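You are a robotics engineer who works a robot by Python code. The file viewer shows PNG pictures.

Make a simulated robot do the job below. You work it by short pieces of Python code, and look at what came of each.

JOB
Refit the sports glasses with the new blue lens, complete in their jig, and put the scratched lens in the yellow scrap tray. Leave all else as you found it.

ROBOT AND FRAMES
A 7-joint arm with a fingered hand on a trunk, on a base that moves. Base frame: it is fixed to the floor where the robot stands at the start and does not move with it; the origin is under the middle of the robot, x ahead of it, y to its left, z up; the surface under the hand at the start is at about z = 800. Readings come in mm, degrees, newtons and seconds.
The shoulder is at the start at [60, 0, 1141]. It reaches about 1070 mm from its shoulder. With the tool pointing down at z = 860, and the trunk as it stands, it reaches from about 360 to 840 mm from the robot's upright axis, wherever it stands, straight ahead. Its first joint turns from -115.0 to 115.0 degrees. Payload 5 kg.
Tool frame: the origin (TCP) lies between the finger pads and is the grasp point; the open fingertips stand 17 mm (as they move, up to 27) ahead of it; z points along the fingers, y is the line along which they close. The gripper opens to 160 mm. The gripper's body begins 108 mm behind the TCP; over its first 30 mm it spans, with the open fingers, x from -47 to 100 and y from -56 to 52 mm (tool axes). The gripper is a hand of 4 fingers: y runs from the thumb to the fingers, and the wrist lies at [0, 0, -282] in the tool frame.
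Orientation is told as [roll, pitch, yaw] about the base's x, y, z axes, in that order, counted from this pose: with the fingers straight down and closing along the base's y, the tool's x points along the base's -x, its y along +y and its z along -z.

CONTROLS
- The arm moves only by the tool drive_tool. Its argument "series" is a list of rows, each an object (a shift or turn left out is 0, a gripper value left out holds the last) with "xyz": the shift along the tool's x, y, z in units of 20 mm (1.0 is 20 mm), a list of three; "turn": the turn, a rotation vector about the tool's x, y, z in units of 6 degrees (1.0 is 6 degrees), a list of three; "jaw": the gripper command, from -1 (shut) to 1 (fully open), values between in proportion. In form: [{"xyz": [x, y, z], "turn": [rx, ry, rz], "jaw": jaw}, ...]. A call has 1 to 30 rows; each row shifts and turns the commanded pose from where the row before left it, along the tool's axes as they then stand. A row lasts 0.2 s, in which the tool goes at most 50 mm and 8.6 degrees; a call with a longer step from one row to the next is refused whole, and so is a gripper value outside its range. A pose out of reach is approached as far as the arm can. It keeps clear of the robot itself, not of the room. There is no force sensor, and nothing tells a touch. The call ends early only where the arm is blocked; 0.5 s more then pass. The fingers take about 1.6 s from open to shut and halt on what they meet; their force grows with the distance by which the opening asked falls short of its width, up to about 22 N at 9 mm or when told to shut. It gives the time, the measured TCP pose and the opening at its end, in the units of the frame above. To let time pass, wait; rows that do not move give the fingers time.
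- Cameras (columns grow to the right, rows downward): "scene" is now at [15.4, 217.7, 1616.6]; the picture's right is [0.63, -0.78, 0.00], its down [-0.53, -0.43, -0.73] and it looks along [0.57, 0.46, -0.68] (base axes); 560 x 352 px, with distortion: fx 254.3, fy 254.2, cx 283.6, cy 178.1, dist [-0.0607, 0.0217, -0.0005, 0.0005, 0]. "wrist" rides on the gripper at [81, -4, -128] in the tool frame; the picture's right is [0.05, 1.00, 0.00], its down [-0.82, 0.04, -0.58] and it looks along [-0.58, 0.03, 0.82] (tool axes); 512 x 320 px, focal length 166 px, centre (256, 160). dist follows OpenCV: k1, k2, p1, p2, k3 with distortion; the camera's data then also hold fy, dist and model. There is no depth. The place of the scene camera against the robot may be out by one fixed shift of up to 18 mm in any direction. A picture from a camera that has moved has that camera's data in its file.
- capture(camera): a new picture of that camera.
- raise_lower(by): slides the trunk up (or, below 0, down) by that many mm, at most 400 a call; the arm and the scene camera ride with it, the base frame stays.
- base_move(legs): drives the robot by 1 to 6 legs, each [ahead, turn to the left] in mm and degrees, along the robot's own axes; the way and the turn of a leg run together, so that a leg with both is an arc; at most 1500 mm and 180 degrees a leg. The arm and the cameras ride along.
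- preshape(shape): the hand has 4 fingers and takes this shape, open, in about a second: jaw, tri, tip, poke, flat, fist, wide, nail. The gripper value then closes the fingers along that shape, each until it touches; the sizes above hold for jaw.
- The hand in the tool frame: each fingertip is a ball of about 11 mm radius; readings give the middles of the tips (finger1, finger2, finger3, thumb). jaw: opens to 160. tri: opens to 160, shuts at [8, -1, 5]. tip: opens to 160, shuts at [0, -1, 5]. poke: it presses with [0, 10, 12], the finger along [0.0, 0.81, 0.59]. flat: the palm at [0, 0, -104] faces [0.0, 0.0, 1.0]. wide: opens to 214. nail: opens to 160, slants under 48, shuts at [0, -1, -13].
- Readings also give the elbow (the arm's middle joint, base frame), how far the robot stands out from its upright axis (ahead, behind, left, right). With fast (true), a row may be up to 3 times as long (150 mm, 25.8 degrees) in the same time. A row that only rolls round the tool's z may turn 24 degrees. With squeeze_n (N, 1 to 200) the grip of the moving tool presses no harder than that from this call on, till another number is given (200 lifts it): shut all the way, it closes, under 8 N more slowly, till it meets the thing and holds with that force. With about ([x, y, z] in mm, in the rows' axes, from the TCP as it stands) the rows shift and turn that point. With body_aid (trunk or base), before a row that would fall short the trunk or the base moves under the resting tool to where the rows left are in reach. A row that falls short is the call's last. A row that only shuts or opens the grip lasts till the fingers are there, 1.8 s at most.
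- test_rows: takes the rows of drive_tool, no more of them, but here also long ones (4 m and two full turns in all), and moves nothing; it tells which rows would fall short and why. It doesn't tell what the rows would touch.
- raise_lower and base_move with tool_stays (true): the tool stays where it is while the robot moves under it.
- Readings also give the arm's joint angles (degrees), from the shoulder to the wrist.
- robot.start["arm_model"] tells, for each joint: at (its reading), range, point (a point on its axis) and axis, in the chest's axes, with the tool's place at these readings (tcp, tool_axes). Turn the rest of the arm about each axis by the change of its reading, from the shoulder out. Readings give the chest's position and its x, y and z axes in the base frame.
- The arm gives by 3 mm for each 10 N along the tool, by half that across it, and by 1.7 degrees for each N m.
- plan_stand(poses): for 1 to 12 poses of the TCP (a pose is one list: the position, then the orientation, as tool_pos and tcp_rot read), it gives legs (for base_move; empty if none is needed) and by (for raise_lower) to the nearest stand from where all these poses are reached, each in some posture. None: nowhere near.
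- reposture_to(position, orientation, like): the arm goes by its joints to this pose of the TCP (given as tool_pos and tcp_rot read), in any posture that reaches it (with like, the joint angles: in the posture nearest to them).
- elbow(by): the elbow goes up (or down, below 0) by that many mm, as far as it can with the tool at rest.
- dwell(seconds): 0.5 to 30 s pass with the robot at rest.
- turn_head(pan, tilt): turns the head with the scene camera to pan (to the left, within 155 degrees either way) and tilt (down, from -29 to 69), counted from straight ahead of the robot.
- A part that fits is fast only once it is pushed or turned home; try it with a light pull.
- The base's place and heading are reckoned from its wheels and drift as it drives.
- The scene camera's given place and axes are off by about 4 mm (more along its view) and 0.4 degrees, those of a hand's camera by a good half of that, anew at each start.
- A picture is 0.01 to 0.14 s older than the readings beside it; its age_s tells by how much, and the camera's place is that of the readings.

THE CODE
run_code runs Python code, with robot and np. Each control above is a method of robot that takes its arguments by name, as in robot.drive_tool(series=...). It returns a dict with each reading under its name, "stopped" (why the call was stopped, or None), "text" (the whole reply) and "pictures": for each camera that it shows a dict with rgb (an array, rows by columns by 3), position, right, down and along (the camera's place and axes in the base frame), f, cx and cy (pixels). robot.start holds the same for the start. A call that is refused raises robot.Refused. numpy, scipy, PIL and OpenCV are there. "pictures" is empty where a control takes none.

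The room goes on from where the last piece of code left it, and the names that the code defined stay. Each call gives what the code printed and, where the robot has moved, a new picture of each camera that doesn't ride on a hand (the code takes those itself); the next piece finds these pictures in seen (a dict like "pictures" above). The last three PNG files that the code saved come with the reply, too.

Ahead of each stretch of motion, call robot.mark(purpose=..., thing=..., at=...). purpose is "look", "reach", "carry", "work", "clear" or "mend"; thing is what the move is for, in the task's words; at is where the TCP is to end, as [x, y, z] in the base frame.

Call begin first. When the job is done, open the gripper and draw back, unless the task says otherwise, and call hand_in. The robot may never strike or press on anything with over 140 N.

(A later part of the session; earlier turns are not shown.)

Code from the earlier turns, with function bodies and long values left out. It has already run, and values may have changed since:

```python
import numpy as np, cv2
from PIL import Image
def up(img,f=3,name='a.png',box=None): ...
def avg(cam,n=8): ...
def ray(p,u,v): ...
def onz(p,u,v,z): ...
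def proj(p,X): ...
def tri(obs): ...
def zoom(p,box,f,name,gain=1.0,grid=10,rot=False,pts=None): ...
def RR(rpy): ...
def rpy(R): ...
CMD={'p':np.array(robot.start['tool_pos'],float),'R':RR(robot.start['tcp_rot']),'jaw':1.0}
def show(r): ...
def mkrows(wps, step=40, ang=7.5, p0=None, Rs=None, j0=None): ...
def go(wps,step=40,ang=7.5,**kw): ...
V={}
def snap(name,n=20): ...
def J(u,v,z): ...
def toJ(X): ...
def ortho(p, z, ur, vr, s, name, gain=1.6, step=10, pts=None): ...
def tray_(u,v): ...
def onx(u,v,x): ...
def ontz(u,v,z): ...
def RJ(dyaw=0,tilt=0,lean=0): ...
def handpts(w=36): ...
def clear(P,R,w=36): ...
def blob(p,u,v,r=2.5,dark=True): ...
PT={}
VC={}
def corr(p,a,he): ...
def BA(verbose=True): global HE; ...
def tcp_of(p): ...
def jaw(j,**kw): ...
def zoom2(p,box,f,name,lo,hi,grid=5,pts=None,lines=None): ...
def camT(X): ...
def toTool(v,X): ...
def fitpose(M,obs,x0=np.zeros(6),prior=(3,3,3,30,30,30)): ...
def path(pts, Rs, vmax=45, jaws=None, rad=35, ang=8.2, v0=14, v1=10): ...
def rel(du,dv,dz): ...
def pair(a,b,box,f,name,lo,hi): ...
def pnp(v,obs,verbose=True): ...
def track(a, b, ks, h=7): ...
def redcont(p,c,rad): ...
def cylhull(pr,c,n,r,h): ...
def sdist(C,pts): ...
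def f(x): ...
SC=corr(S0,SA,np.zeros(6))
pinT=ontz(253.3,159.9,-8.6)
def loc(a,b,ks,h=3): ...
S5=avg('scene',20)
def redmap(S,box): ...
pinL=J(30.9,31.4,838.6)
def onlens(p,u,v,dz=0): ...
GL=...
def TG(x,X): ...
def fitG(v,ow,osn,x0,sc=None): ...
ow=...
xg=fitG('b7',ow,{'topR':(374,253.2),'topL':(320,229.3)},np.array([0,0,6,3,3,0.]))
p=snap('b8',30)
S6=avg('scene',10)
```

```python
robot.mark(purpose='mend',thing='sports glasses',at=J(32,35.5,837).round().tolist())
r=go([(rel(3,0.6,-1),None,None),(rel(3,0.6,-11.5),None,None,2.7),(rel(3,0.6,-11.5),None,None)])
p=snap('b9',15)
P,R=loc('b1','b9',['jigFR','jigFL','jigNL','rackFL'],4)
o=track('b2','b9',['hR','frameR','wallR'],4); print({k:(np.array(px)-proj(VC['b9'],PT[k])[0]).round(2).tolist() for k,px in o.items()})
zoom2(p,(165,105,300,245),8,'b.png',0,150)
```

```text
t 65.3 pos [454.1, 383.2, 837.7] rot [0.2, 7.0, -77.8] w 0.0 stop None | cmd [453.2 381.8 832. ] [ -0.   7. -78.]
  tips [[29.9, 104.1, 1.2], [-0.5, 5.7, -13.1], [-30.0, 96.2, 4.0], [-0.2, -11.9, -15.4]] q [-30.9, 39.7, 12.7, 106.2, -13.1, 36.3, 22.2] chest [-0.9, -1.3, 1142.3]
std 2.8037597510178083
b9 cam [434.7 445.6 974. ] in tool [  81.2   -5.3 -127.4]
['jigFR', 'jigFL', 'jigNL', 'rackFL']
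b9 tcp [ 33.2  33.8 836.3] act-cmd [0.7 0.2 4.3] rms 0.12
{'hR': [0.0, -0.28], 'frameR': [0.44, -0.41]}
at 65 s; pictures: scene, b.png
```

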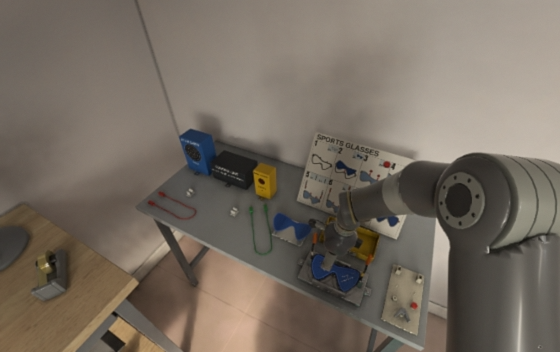

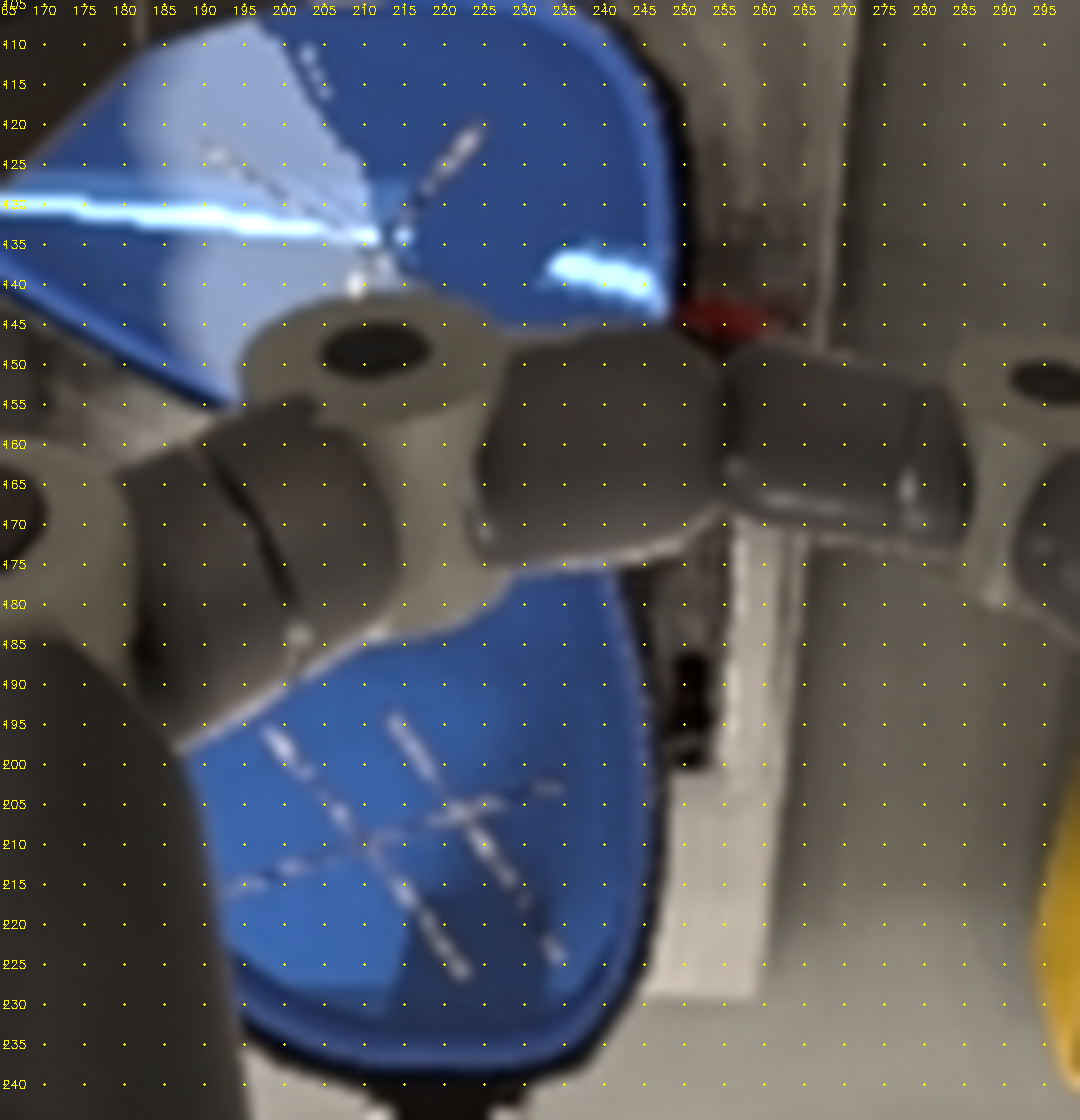

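```python
robot.mark(purpose='mend',thing='left red pin',at=J(31.2,31.2,831.3).round().tolist())
print(toJ(CMD['p']))
r=go([(rel(0,0,9),None,None,5),(J(30.9,30.6,842),None,-0.58)]+[(J(30.9,30.6,842),None,None)]*3+[(J(30.9,30.6,831.6),None,None,3.5)])
p=snap('b10',15)
P,R=loc('b1','b10',['jigFR','jigFL','jigNL','rackFL'],4); print('pin in tool',((pinL-P)@R).round(1))
zoom2(p,(205,125,305,195),13,'a.png',0,130)
```

```text
[ 32.47475862  33.56214742 831.98550302]
t 67.4 pos [452.5, 381.4, 831.1] rot [0.1, 7.1, -77.8] w 33.3 stop None | cmd [450.6 379.7 831.6] [ -0.   7. -78.]
  tips [[29.8, 123.8, -15.0], [-0.2, 27.0, -10.8], [-29.5, 125.0, -14.9], [-0.2, -30.6, -14.1]] q [-30.6, 40.0, 12.7, 106.8, -12.9, 35.3, 22.2] chest [0.9, 1.1, 1140.9]
std 2.928800194053775
b10 cam [434.6 442.2 968.2] in tool [  79.7   -4.4 -128.2]
['jigFR', 'jigFL', 'jigNL', 'rackFL']
b10 tcp [ 31.   32.8 831.6] act-cmd [0.1 2.2 0. ] rms 0.12
pin in tool [ 0.8 -1.4 -7. ]
at 67 s; pictures: scene, a.png
```

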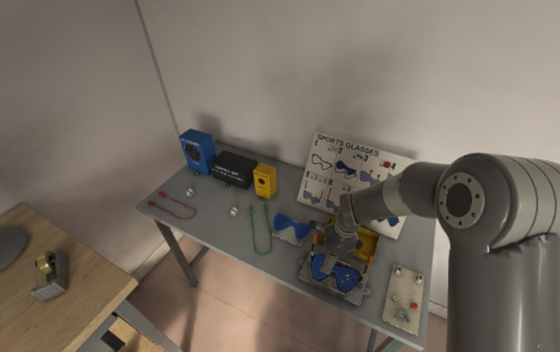

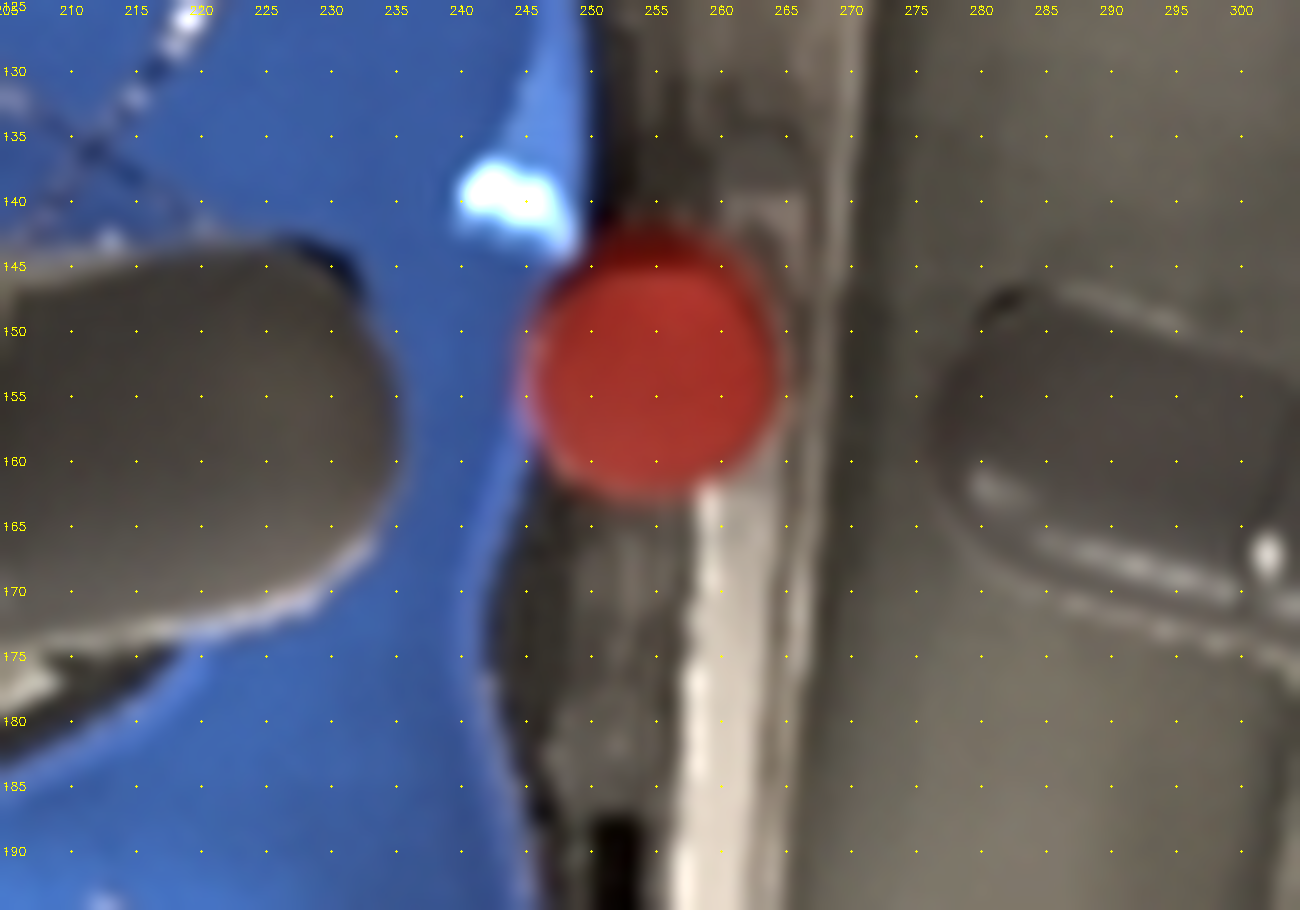

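```python
r=jaw(-1,squeeze_n=200)
p=snap('b11',15)
P,R=loc('b1','b11',['jigFR','jigFL','jigNL','rackFL'],4)
robot.mark(purpose='work',thing='left red pin',at=rel(0,0,7).round().tolist())
r=go([(rel(0,0,7),None,None,3.5)])
p=snap('b12',25)
P,R=loc('b1','b12',['jigFR','jigFL','jigNL','rackFL'],4)
for v in('b11','b12'):
    o=track('b10',v,['hR','frameR','hingeT'],4); print({k:(np.array(px)-proj(VC[v],PT[k])[0]).round(2).tolist() for k,px in o.items()})
pair('b11','b12',(228,125,280,215),13,'a.png',0,120)
zoom(p,(0,0,512,320),3,'b.png',1.5,grid=20)
```

```text
t 69.3 pos [453.0, 381.4, 831.3] rot [0.1, 7.1, -77.8] w 9.3 stop None | cmd [450.6 379.7 831.6] [ -0.   7. -78.]
  tips [[29.9, 112.6, -4.8], [-0.6, 14.5, -11.7], [-29.8, 112.2, -4.5], [0.2, -17.8, -13.6]] q [-30.6, 40.0, 12.7, 106.8, -12.9, 35.4, 22.2] chest [0.9, 1.1, 1141.0]
std 2.5328951122609284
b11 cam [435.  442.1 968.3] in tool [  79.6   -4.5 -128.2]
['jigFR', 'jigFL', 'jigNL', 'rackFL']
b11 tcp [ 30.8  32.8 831. ] act-cmd [-0.1  2.2 -0.6] rms 0.12
t 70.2 pos [450.2, 380.1, 839.9] rot [0.1, 7.1, -77.8] w 3.8 stop None | cmd [450.6 379.7 838.6] [ -0.   7. -78.]
  tips [[30.1, 98.4, 2.8], [0.5, 3.6, -16.6], [-29.2, 95.6, 5.3], [0.5, -13.6, -17.0]] q [-30.7, 39.1, 12.9, 107.0, -12.9, 36.1, 22.1] chest [0.7, 1.1, 1141.0]
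std 3.2041177309171385
b12 cam [433.1 443.5 976.3] in tool [  81.9   -3.1 -127.3]
['jigFR', 'jigFL', 'jigNL', 'rackFL']
b12 tcp [ 31.6  31.3 838.7] act-cmd [0.7 0.7 0.1] rms 0.09
{'hR': [-0.5, 0.23], 'frameR': [-0.66, 0.2], 'hingeT': [0.08, 0.13]}
{'hR': [-0.09, 0.06], 'frameR': [0.37, 0.0], 'hingeT': [0.45, 0.23]}
at 70 s; pictures: scene, a.png, b.png
```

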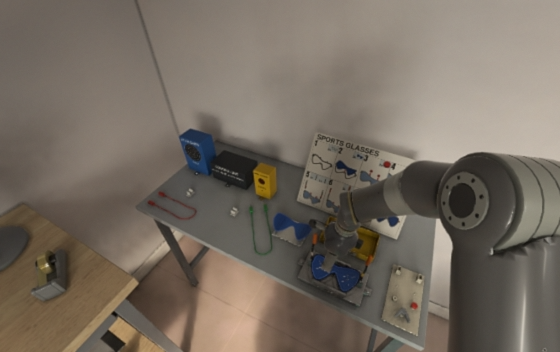

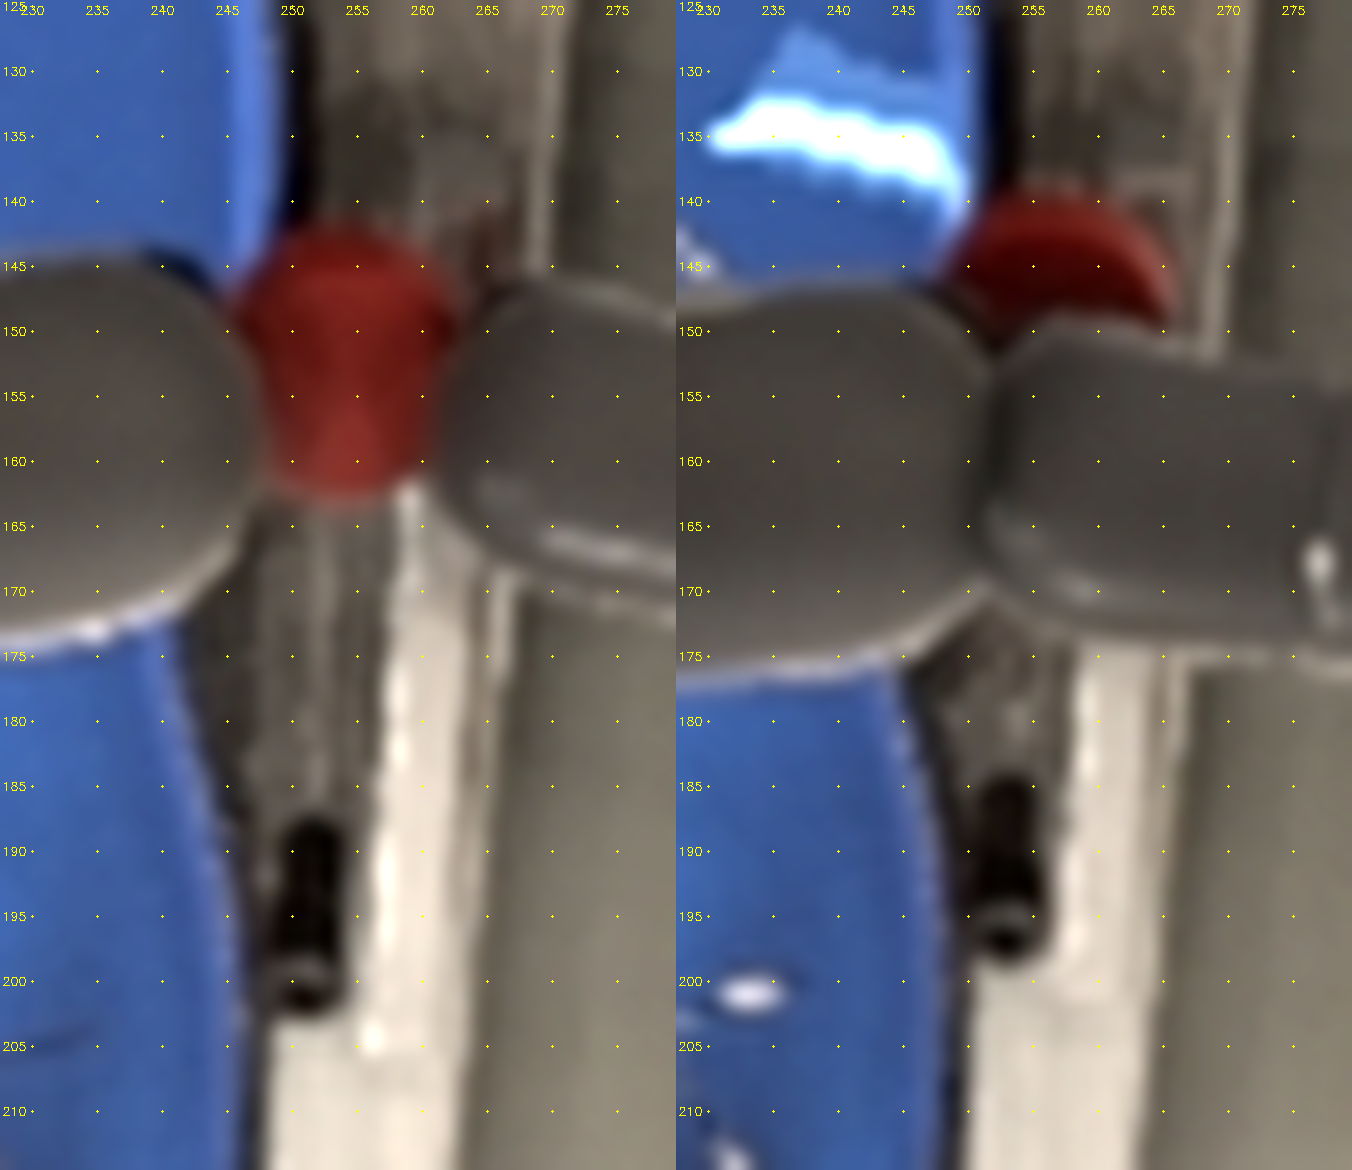

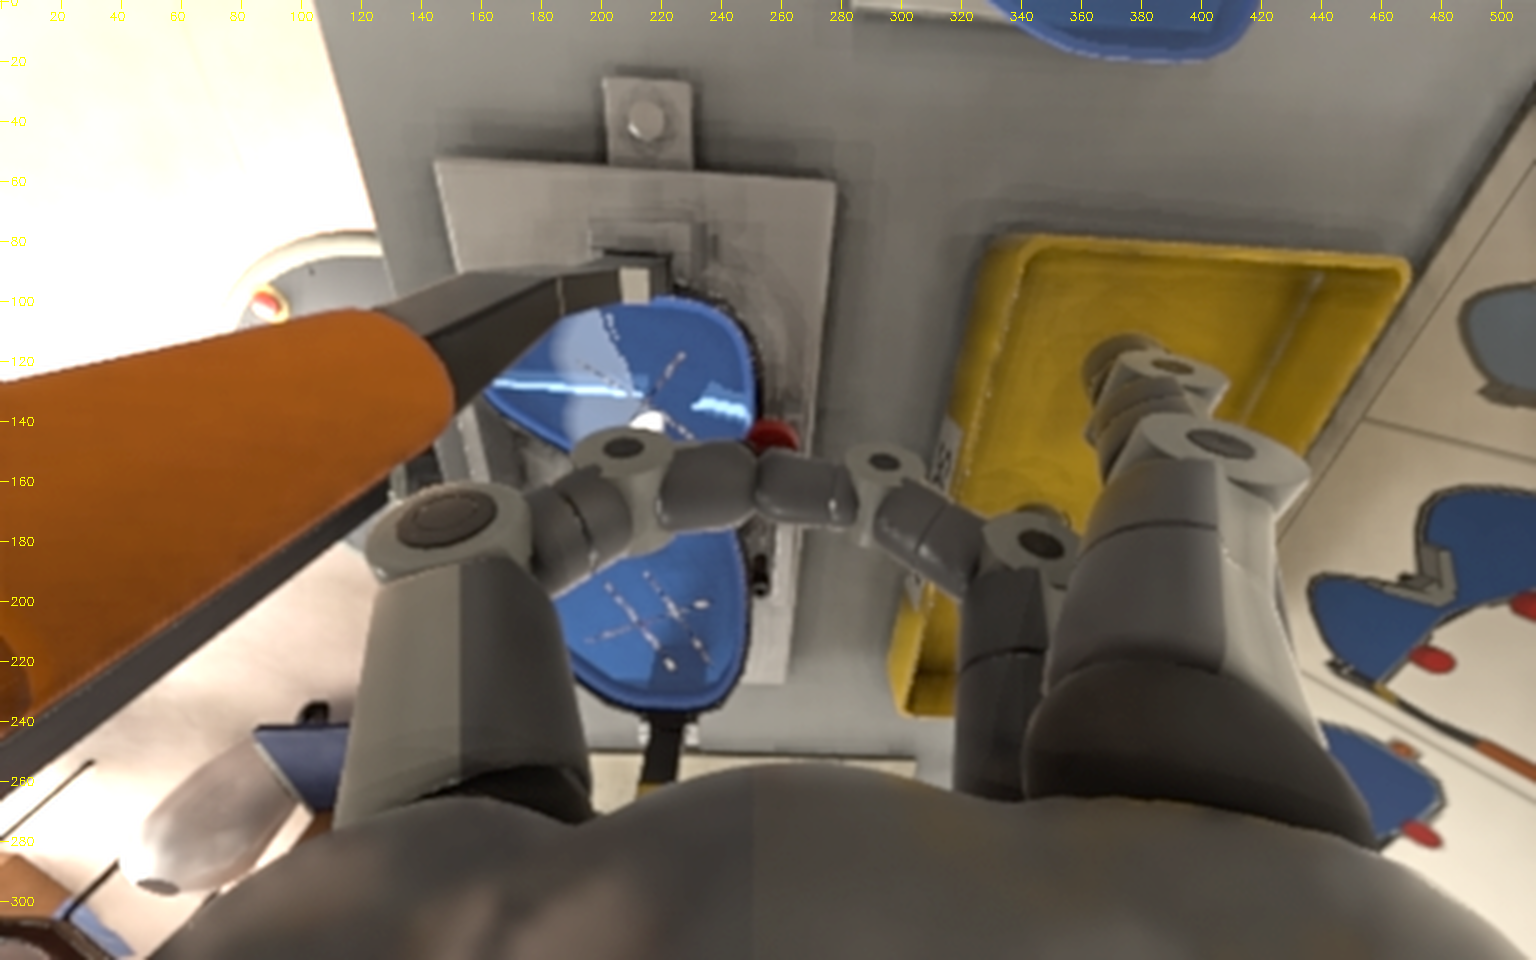

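```python
def shift(a,b,u,v,h=7):
    ga=V[a]['rgb'].astype(np.float32).mean(2); gb=V[b]['rgb'].astype(np.float32).mean(2); f=8
    ta=cv2.resize(ga[v-h:v+h+1,u-h:u+h+1],None,fx=f,fy=f,interpolation=cv2.INTER_CUBIC); tb=cv2.resize(gb[v-h-4:v+h+5,u-h-4:u+h+5],None,fx=f,fy=f,interpolation=cv2.INTER_CUBIC)
    _,c,_,(x,y)=cv2.minMaxLoc(cv2.matchTemplate(tb,ta,cv2.TM_CCOEFF_NORMED)); return (x/f-4,y/f-4,round(c,2))
print('nose grip')
for k,px in dict(jigNR=(201,205),wallEnd=(196,188),jigFR=(285,210),pocketL=(286,20),wallNL=(195,77),pinR=(294,188),pinL=(318,130),hingeR=(262,222),lobeL=(204,95),bandL=(300,45)).items(): print(' ',k,shift('n3','n4',*px))
print('b10-b11')
for k,px in dict(jigFR=(259,231),jigFL=(277,60),jigNL=(138,51),ear=(210,37),hR=(251,201),frameR=(238,240),lobeL=(156,130),band=(203,95)).items(): print(' ',k,shift('b10','b11',*px))
print('a2-a3')
for k,px in dict(jigFR=(271,187),wallEnd=(250,62),pinL=(241,96),boss=(204,126),lobeL=(103,65),band=(222,228),corner=(243,196)).items(): print(' ',k,shift('a2','a3',*px))
zoom(V['a3'],(0,0,512,320),3,'a.png',1.5,grid=20)
```

```text
nose grip
  jigNR (0.125, 0.125, 1.0)
  wallEnd (1.25, 3.375, 0.69)
  jigFR (0.125, 0.625, 1.0)
  pocketL (1.0, 0.125, 0.86)
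  wallNL (0.375, 0.625, 0.98)
  pinR (0.5, 0.25, 0.99)
  pinL (-0.5, 0.625, 0.96)
  hingeR (0.625, 0.25, 0.99)
  lobeL (0.125, 0.75, 0.99)
  bandL (-0.125, 0.375, 1.0)
b10-b11
  jigFR (0.125, 0.375, 1.0)
  jigFL (0.125, -0.25, 1.0)
  jigNL (-0.75, -0.5, 0.98)
  ear (-0.5, -0.625, 0.97)
  hR (-0.625, 0.375, 0.99)
  frameR (-0.5, 0.5, 1.0)
  lobeL (-1.25, 0.125, 0.92)
  band (-2.75, -0.25, 0.99)
a2-a3
  jigFR (1.375, 1.125, 1.0)
  wallEnd (2.25, 1.625, 0.93)
  pinL (0.875, 1.625, 0.96)
  boss (0.125, 2.375, 0.97)
  lobeL (-1.75, 2.125, 0.9)
  band (1.5, 2.75, 0.99)
  corner (0.75, 2.125, 1.0)
at 70 s; pictures: a.png
```

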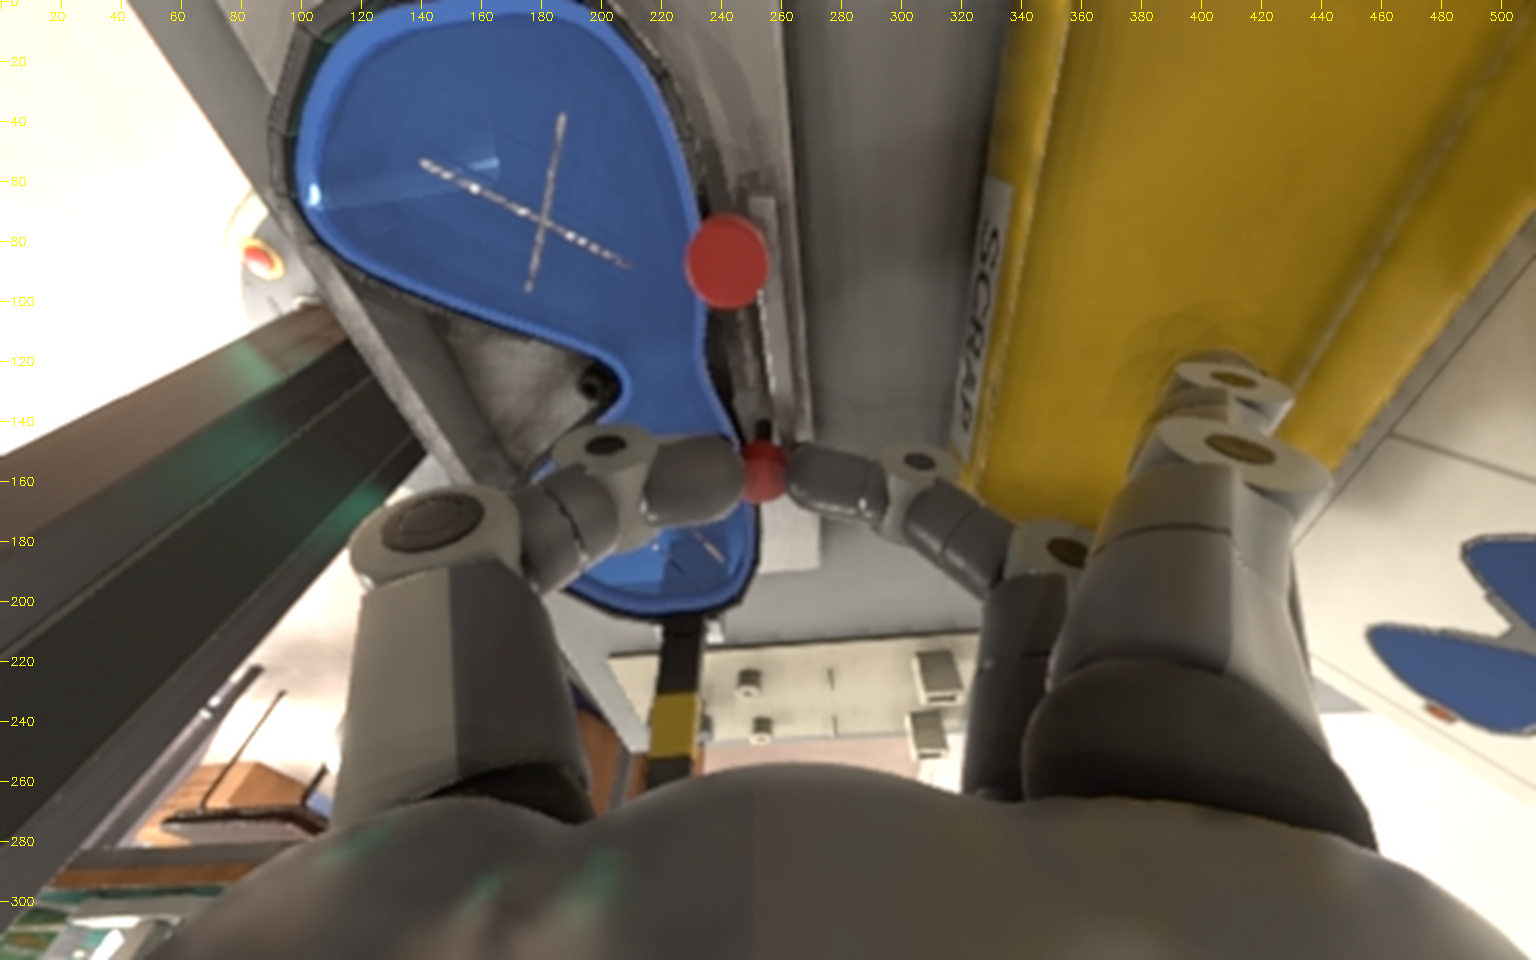

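```python
P,R=loc('a1','a3',['jigFR','rackNL','rackFL','sockL','sockR','rectL','rectR'],5)
print('wall outer end',[toJ(x).round(1) if i==0 else x for i,x in enumerate(tri([(VC['b4'],264.6,129.5),(VC['n2'],315.3,110.2),(VC['a3'],257.7,65.5),(VC['n3'],326.7,116.3)]))])
print('wall inner end',[toJ(x).round(1) if i==0 else x for i,x in enumerate(tri([(VC['b4'],259.2,129.2),(VC['n2'],309.5,109.5),(VC['a3'],249.5,66),(VC['n3'],320.3,116)]))])
zoom2(V['a6'],(0,80,100,190),12,'a.png',0,130)
zoom2(V['a7'],(0,80,100,210),10,'b.png',0,130)
zoom2(V['b4'],(270,0,400,45),12,'c.png',0,150)
```

```text
['jigFR', 'rackNL', 'rackFL', 'sockL', 'sockR', 'rectL', 'rectR']
a3 tcp [-26.6  32.9 829.1] act-cmd [1.1 0.3 0.3] rms 0.45
wall outer end [array([ 40.7,  42.6, 826.7]), [0.2, 0.4, 0.6, 0.4]]
wall inner end [array([ 40.8,  36.9, 827.2]), [0.3, 0.5, 1.0, 0.7]]
at 70 s; pictures: a.png, b.png, c.png
```

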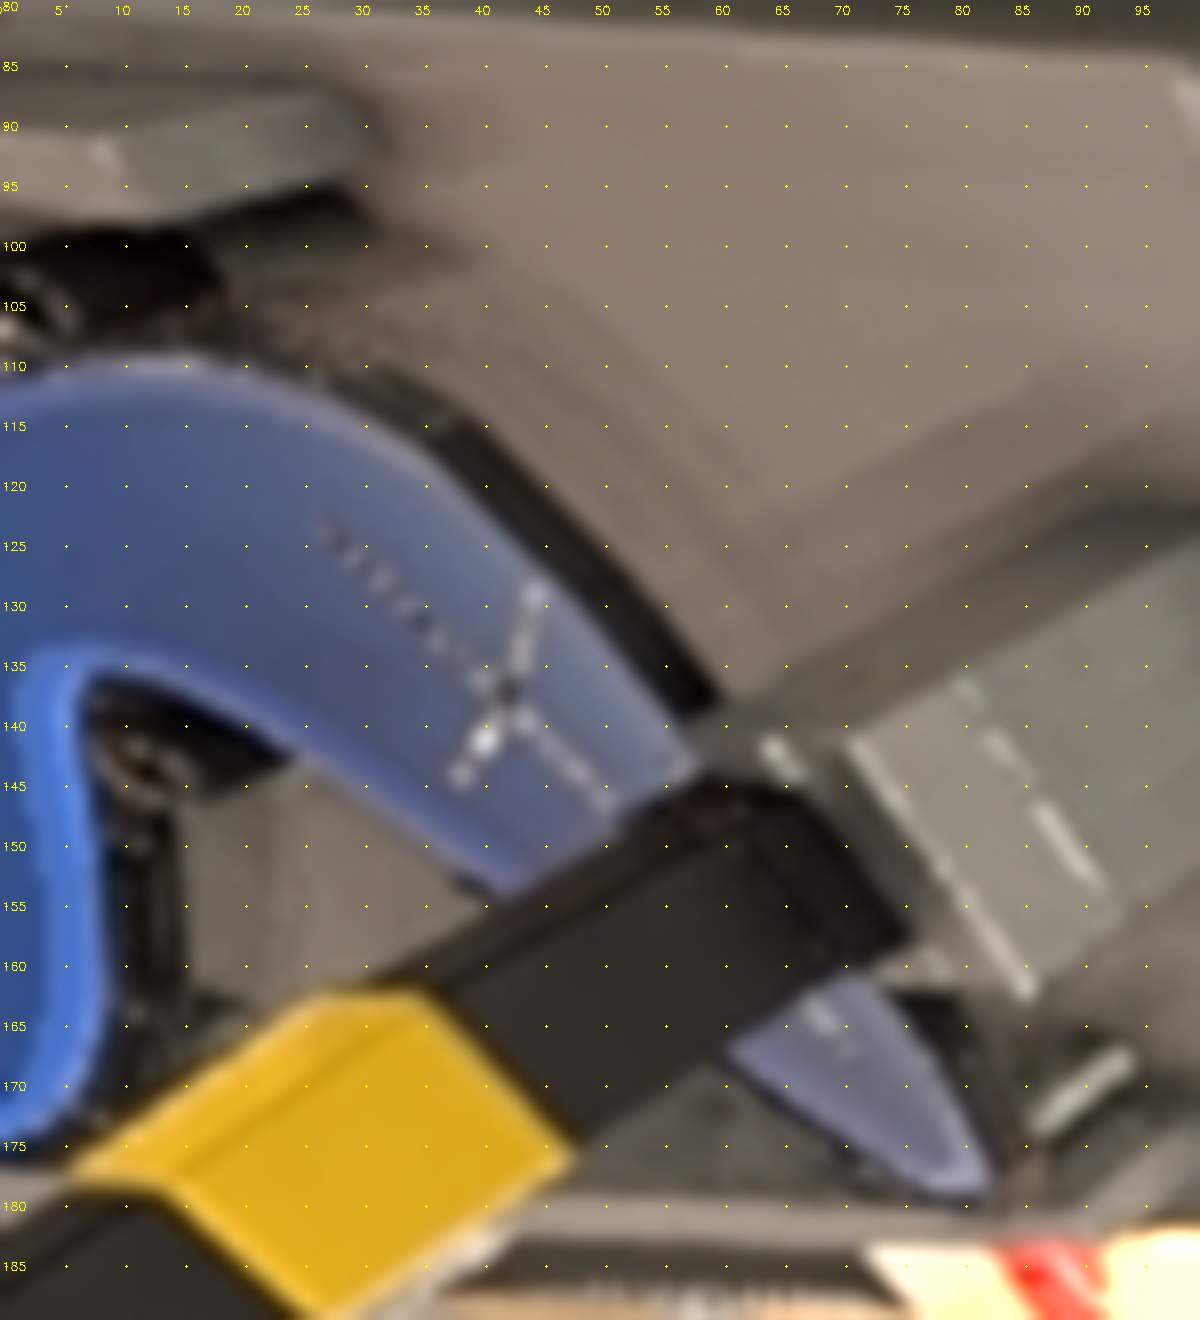

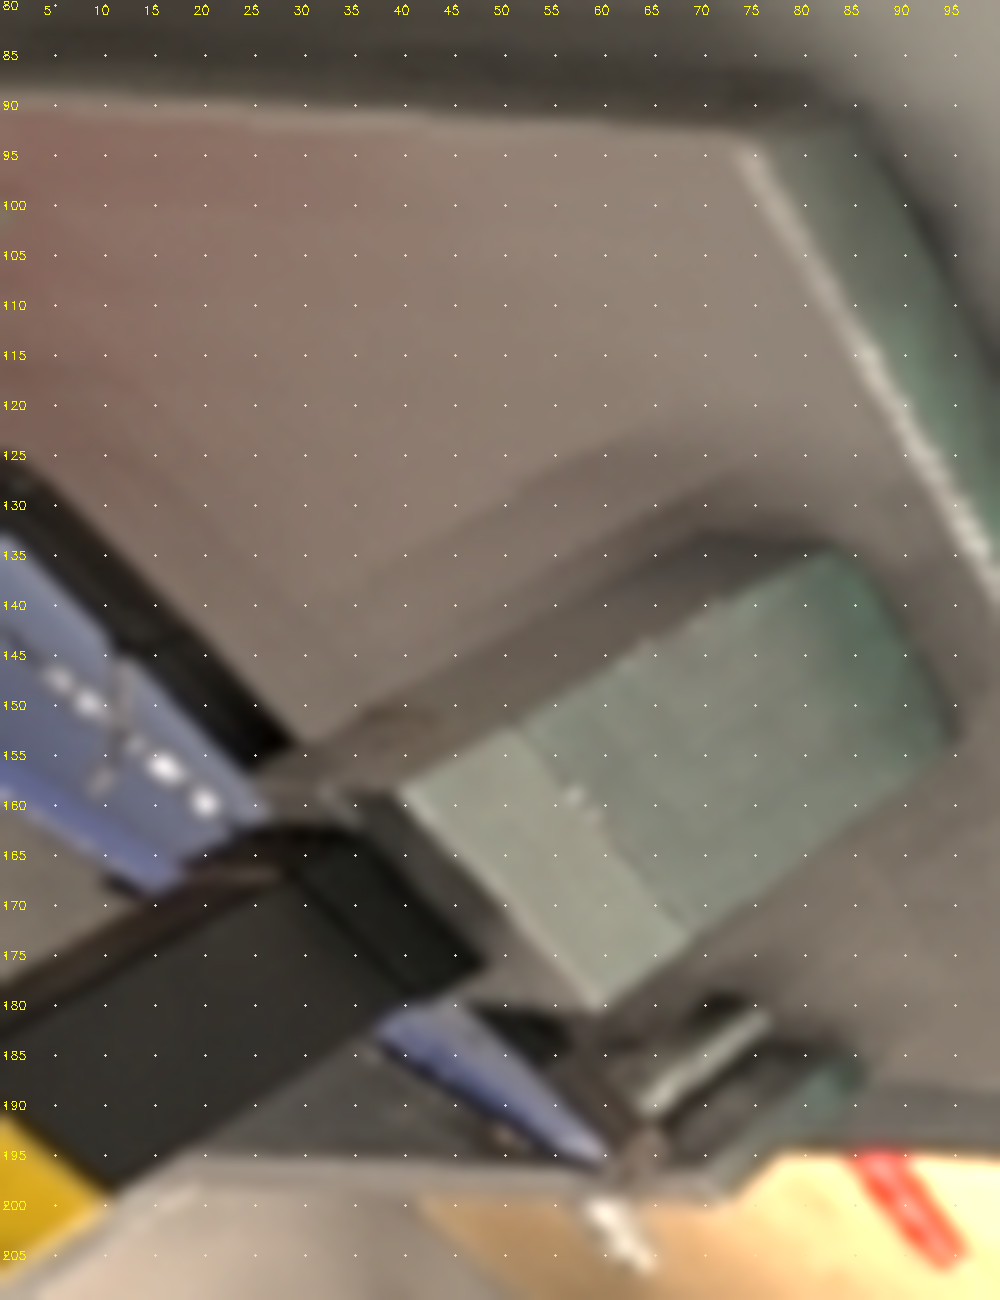

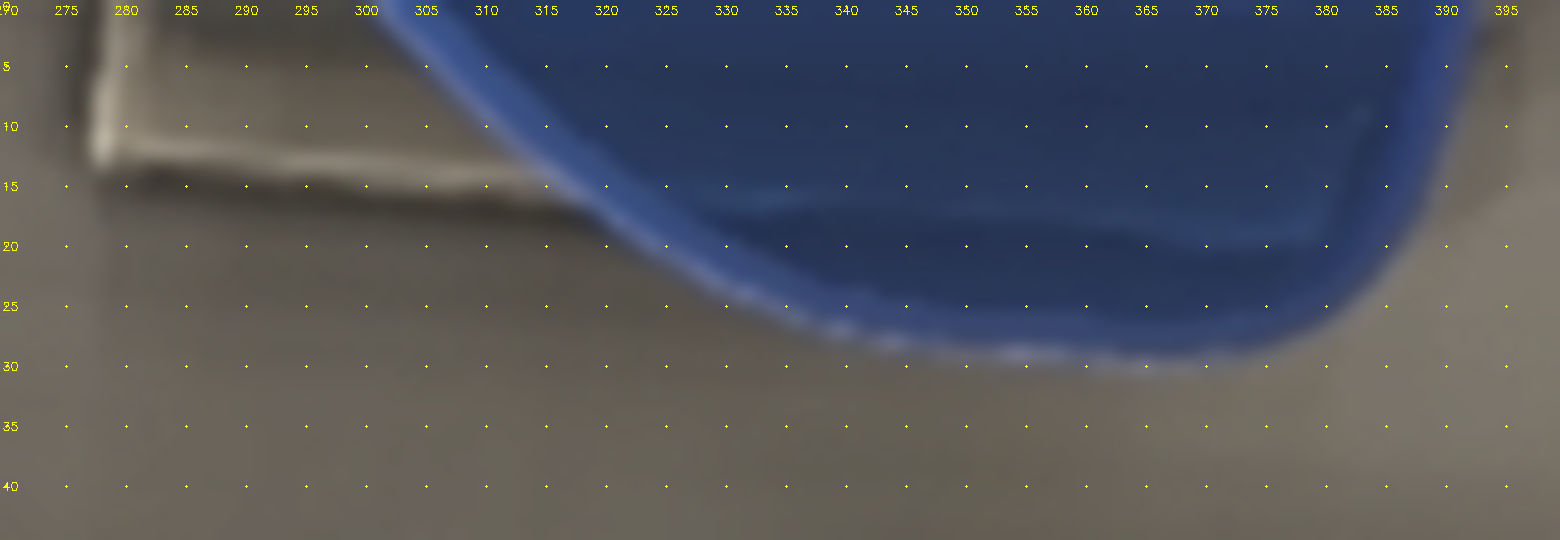

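```python
s=avg('scene',6); w=avg('wrist',6)
Image.fromarray(cv2.resize(w['rgb'],None,fx=2.5,fy=2.5,interpolation=cv2.INTER_LANCZOS4)).save('w.png')
Image.fromarray(cv2.resize(s['rgb'],None,fx=2.5,fy=2.5,interpolation=cv2.INTER_LANCZOS4)).save('s.png')
Image.fromarray(cv2.resize(V['w2']['rgb'],None,fx=2.5,fy=2.5,interpolation=cv2.INTER_LANCZOS4)).save('w2.png')
```

```text
std 0.6841958875476822
std 3.0179794110860843
at 70 s; pictures: w.png, s.png, w2.png
```

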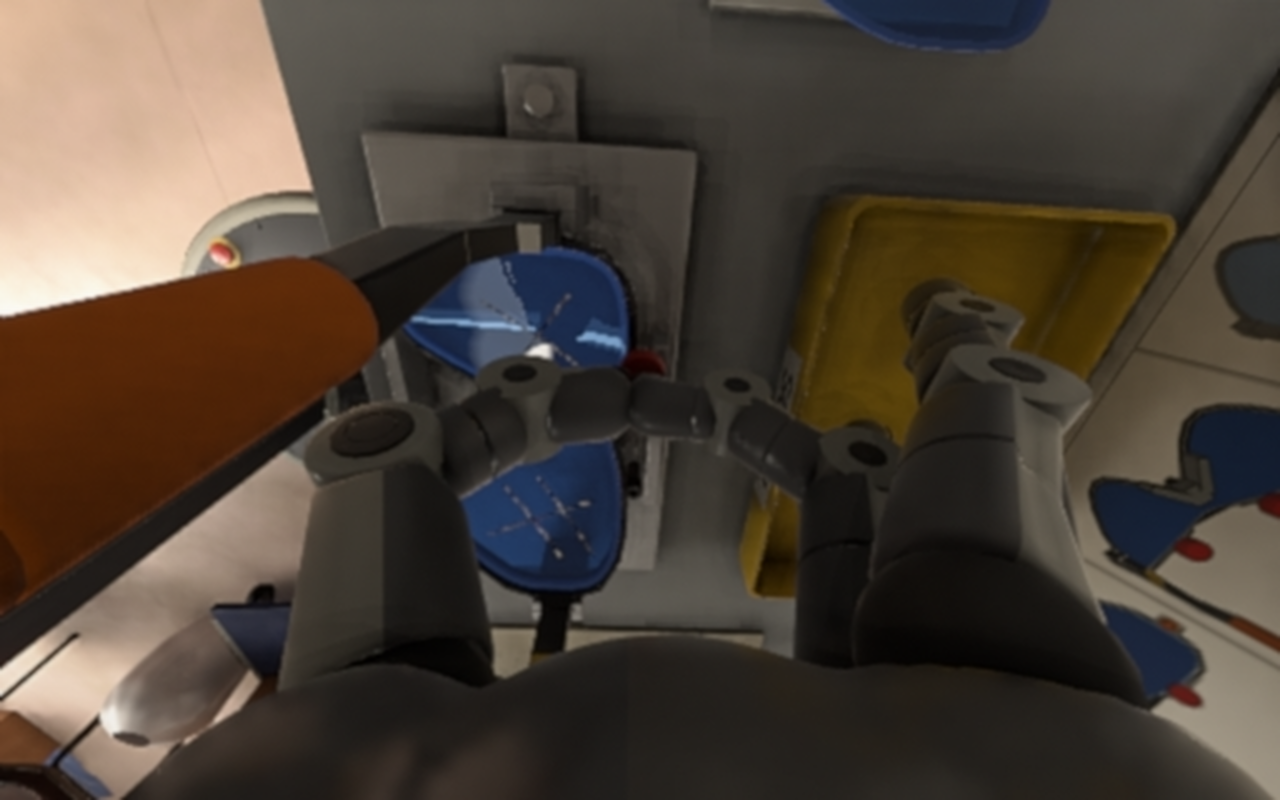

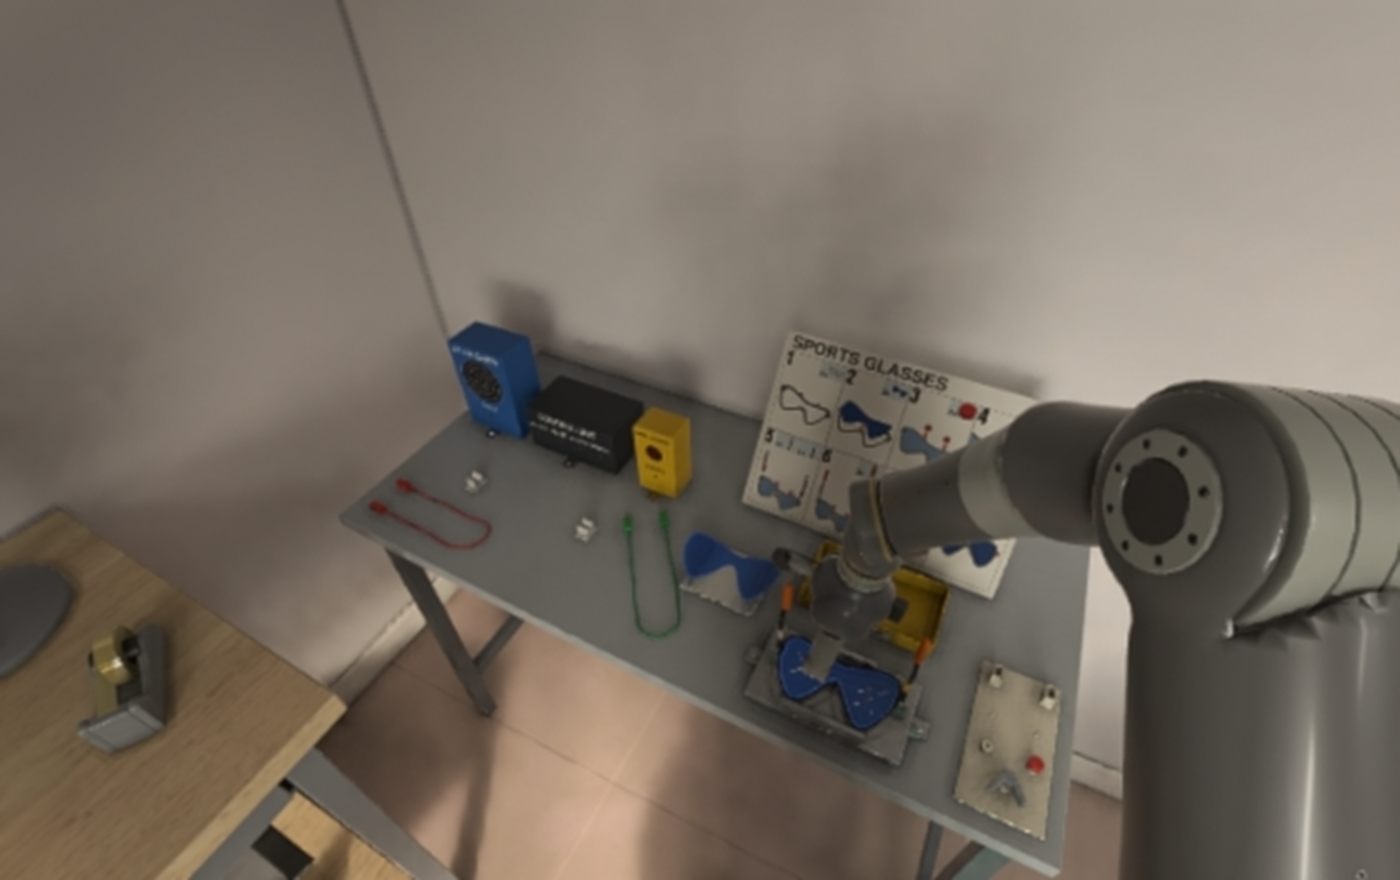

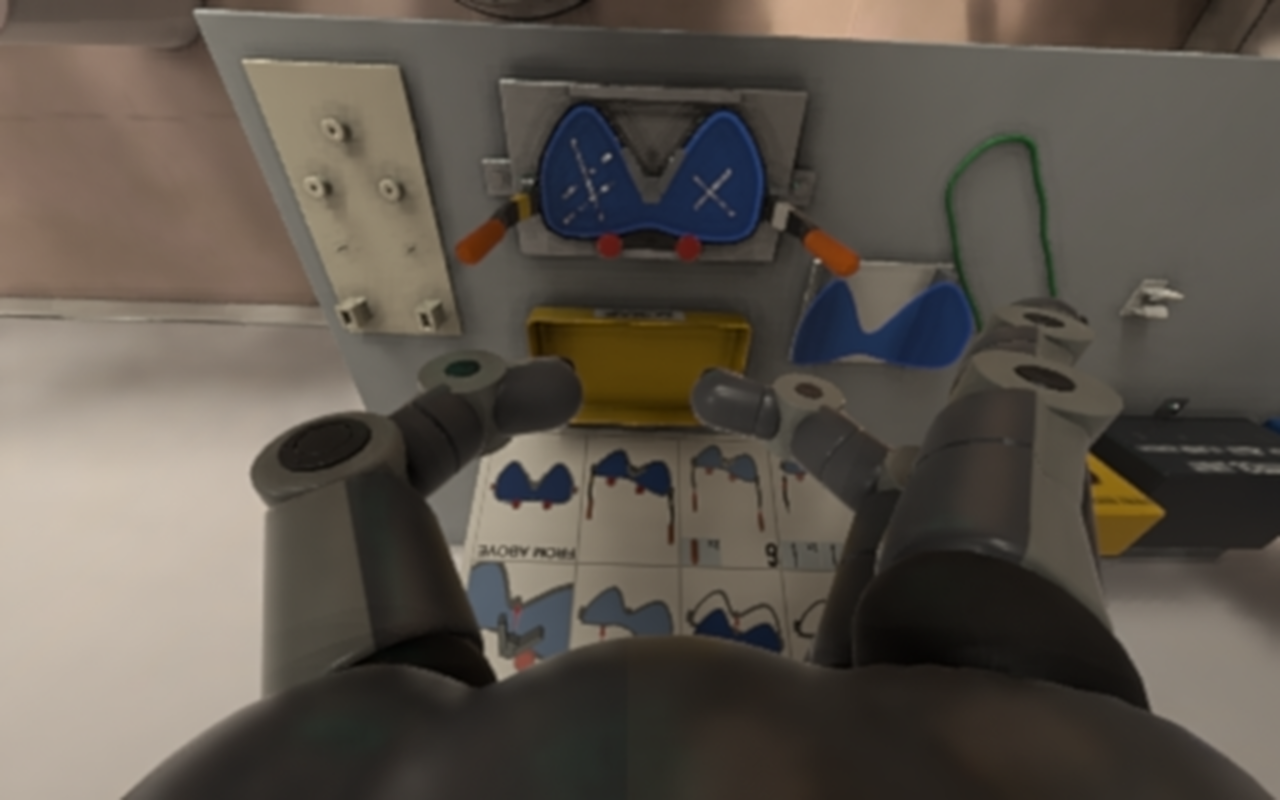

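```python
for k in V:
    if k[0] in 'ab':
        v=V[k]; 
        t=toJ(tcp_of(VC[k])[0]).round(1) if k in VC else None
        print(k,'cmd',toJ(v['cp']).round(1),rpy(v['cR']).round(1),'read',toJ(v['tp']).round(1),'act',t,'tips',v['tips'][1],v['tips'][3])
print(toJ(pinL), pinT)
for k in PT: print(k,toJ(PT[k]).round(1))
ims=[zoom2(V[k],(225,125,290,185),6,None,0,140,grid=10) for k in ['a3','a4','a5','a6','b9','b10','b11','b12']]
Image.fromarray(np.vstack([np.hstack(ims[:4]),np.hstack(ims[4:])])).save('c.png')
```

```text
a1 cmd [-30.4  31.3 855.5] [ -0.  -4. -88.] read [-32.5  28.3 854.3] act [-32.6  28.4 854.1] tips [  0.9  27.6 -12.7] [  0.2 -30.3 -13.9]
a2 cmd [-28.1  35.  829.5] [ -0.  -4. -88.] read [-28.5  34.4 828.9] act [-29.   34.3 828.9] tips [  0.9  27.6 -12.7] [  0.2 -30.3 -13.9]
a3 cmd [-27.7  32.6 828.7] [ -0.  -4. -88.] read [-27.1  33.1 829.7] act [-26.6  32.9 829.1] tips [ -0.6  14.  -11.8] [ -0.9 -19.9 -15.8]
a4 cmd [-27.7  32.6 860.7] [ -0.  -4. -88.] read [-27.   32.7 860.7] act None tips [  0.1  10.7 -12.4] [ -0.5 -16.9 -14. ]
a5 cmd [-27.7  32.6 860.7] [ -0.  -4. -88.] read [-27.1  32.8 860.5] act [-26.4  31.7 858.8] tips [ -0.5  10.7 -12.2] [ -0.5 -16.9 -14. ]
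a6 cmd [-254.2    8.5  847.4] [   0.   -2. -168.] read [-253.8    6.5  848.4] act [-251.7    6.7  848.3] tips [ -0.5  10.7 -12.2] [ -0.5 -16.9 -14. ]
a7 cmd [-255.9    6.7  824.4] [   0.   -2. -168.] read [-256.3    8.4  823.7] act [-254.2    8.1  824.5] tips [ -0.5  10.7 -12.2] [ -0.5 -16.9 -14. ]
a8 cmd [-255.1    4.3  824.4] [   0.   -2. -168.] read [-255.6    6.3  824.2] act [-254.4    6.8  823.7] tips [ -0.5  10.7 -12.2] [ -0.5 -16.9 -14. ]
a9 cmd [-254.4    3.5  818.4] [   0.   -2. -168.] read [-255.5    4.4  819.4] act [-253.6    4.6  819.8] tips [ -0.5  10.7 -12.2] [ -0.5 -16.9 -14. ]
a10 cmd [-254.4    4.4  815.4] [   0.   -2. -168.] read [-254.2    4.9  817.4] act [-253.6    5.   818.5] tips [ -0.2  11.7 -12.4] [ -0.5 -16.9 -14. ]
a11 cmd [-254.4    6.2  816.4] [   0.   -2. -168.] read [-255.     7.9  818.8] act [-253.2    7.4  818. ] tips [ -0.2  11.7 -12.4] [ -0.5 -16.9 -14. ]
a12 cmd [-254.4    5.8  813.4] [   0.   -2. -168.] read [-255.5    6.9  814.4] act [-253.5    7.2  815.1] tips [ -0.2  11.7 -12.4] [ -0.5 -16.9 -14. ]
a13 cmd [-254.4    5.6  811.2] [   0.   -2. -168.] read [-254.9    7.6  812.8] act [-253.4    7.4  813.6] tips [ -0.2  11.7 -12.4] [  0.4 -17.  -15.2]
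a14 cmd [-254.4    5.6  811.2] [   0.   -2. -168.] read [-253.9    6.9  813.2] act [-253.4    7.4  812. ] tips [  0.1  26.8 -10.9] [  0.1 -29.2 -14.1]
b1 cmd [ 31.2  31.6 850.9] [ -0.   7. -78.] read [ 32.   32.5 849.1] act [ 32.2  32.1 848.5] tips [  0.1  26.8 -10.9] [  0.1 -29.2 -14.1]
b2 cmd [ 30.2  30.7 830.9] [ -0.   7. -78.] read [ 30.1  29.7 831.2] act [ 29.9  29.8 829.9] tips [  0.1  26.8 -10.9] [  0.1 -29.2 -14.1]
b3 cmd [ 31.6  32.  830.3] [ -0.   7. -78.] read [ 31.3  31.8 830.1] act [ 31.5  32.7 829.5] tips [  0.   15.5 -12. ] [  0.1 -19.9 -15.5]
b4 cmd [ 31.6  32.  864.3] [ -0.   7. -78.] read [ 31.2  32.2 865.1] act [ 32.1  32.8 864.3] tips [ -0.5  14.5 -12.1] [ -0.1 -19.9 -13.9]
b5 cmd [ 31.6  32.  842.3] [ -0.   7. -78.] read [ 32.8  32.9 843.5] act [ 32.2  32.7 843.4] tips [ -0.5  14.5 -12.1] [ -0.1 -19.9 -13.9]
b6 cmd [ 29.9  34.1 835.3] [ -0.   7. -78.] read [ 31.4  34.6 840.6] act [ 31.2  35.2 840.1] tips [ -0.5  14.5 -12.1] [ -0.4 -20.4 -14.8]
b7 cmd [ 29.5  32.7 835.3] [ -0.   7. -78.] read [ 31.3  33.  839. ] act [ 31.4  33.2 836.6] tips [ -0.5  14.5 -12.1] [ -0.4 -20.4 -14.8]
b8 cmd [ 29.5  33.  843.5] [ -0.   7. -78.] read [ 29.6  34.1 843.3] act [ 28.8  34.9 842.5] tips [ -0.5   5.7 -13.1] [  0.7 -14.7 -13.3]
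b9 cmd [ 32.5  33.6 832. ] [ -0.   7. -78.] read [ 33.6  34.7 837.7] act [ 33.2  33.8 836.3] tips [ -0.5   5.7 -13.1] [ -0.2 -11.9 -15.4]
b10 cmd [ 30.9  30.6 831.6] [ -0.   7. -78.] read [ 32.2  32.8 831.1] act [ 31.   32.8 831.6] tips [ -0.2  27.  -10.8] [ -0.2 -30.6 -14.1]
b11 cmd [ 30.9  30.6 831.6] [ -0.   7. -78.] read [ 32.1  33.3 831.3] act [ 30.8  32.8 831. ] tips [ -0.6  14.5 -11.7] [  0.2 -17.8 -13.6]
b12 cmd [ 30.9  30.6 838.6] [ -0.   7. -78.] read [ 31.4  30.3 839.9] act [ 31.6  31.3 838.7] tips [  0.5   3.6 -16.6] [  0.5 -13.6 -17. ]
[ 30.9  31.4 838.6] [-3.97924164 -1.5102698  -8.6       ]
apexL [  6.7   0.3 836.5]
apexR [ -5.2   0.5 837.1]
crossL [ 42.9  -6.6 831.2]
dip [ -0.1  18.6 831.5]
hubN [  0.4 -16.  837. ]
jigFL [105.7  47.3 809.8]
jigFR [-103.4   46.6  810.5]
jigNL [105.1 -67.  807.1]
jigNR [-103.4  -67.1  810.5]
pinL [ 30.9  31.5 837.9]
pinR [-29.   31.2 838.8]
rectL [-190.7  102.   826.5]
rectR [-258.2  101.7  826.6]
sLa [ 56.7 -23.4 836. ]
sLd [ 60.3   6.5 838.3]
sockA [-224.2  -34.6  815.1]
sockL [-196.     2.1  815.3]
sockR [-252.     1.9  815.2]
topR [-81.   -1.8 985.2]
wallNL [ 56.2 -59.4 832.6]
wingLo [ 22.8 -31.1 838.7]
wingRo [-21.6 -31.1 838.8]
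rackFL [-172.6  126.9  803. ]
rackNL [-172.6  -72.3  802.1]
rootRi [ -3.9 -11.2 837.4]
rootRo [ -8.   -4.6 837.3]
wingLi [ 17.3 -32.5 839.9]
wingRi [-16.2 -33.2 838.1]
rectLc [-184.2  112.7  826. ]
rectRc [-248.8  108.1  828.9]
boss [  0.8 -12.  827.4]
rackNR [-275.5  -72.   804.3]
rRa [-254.3   95.2  826.5]
rRb [-261.    95.1  826.5]
rLb [-193.6   95.1  826.5]
pegR [-251.9   48.1  809. ]
sRedge [-251.7    9.   815.4]
holeR [-29.6  31.2 830.7]
x1 [-45.9 -14.2 833. ]
x2 [-40.2  -0.3 831.3]
hR [-29.9  31.5 830.7]
hingeT [ 85.1   4.4 847. ]
frameC [ 75.4  19.6 846. ]
frameR [-76.8  18.3 845. ]
wallR [-36.3  37.1 831. ]
at 70 s; pictures: c.png
```

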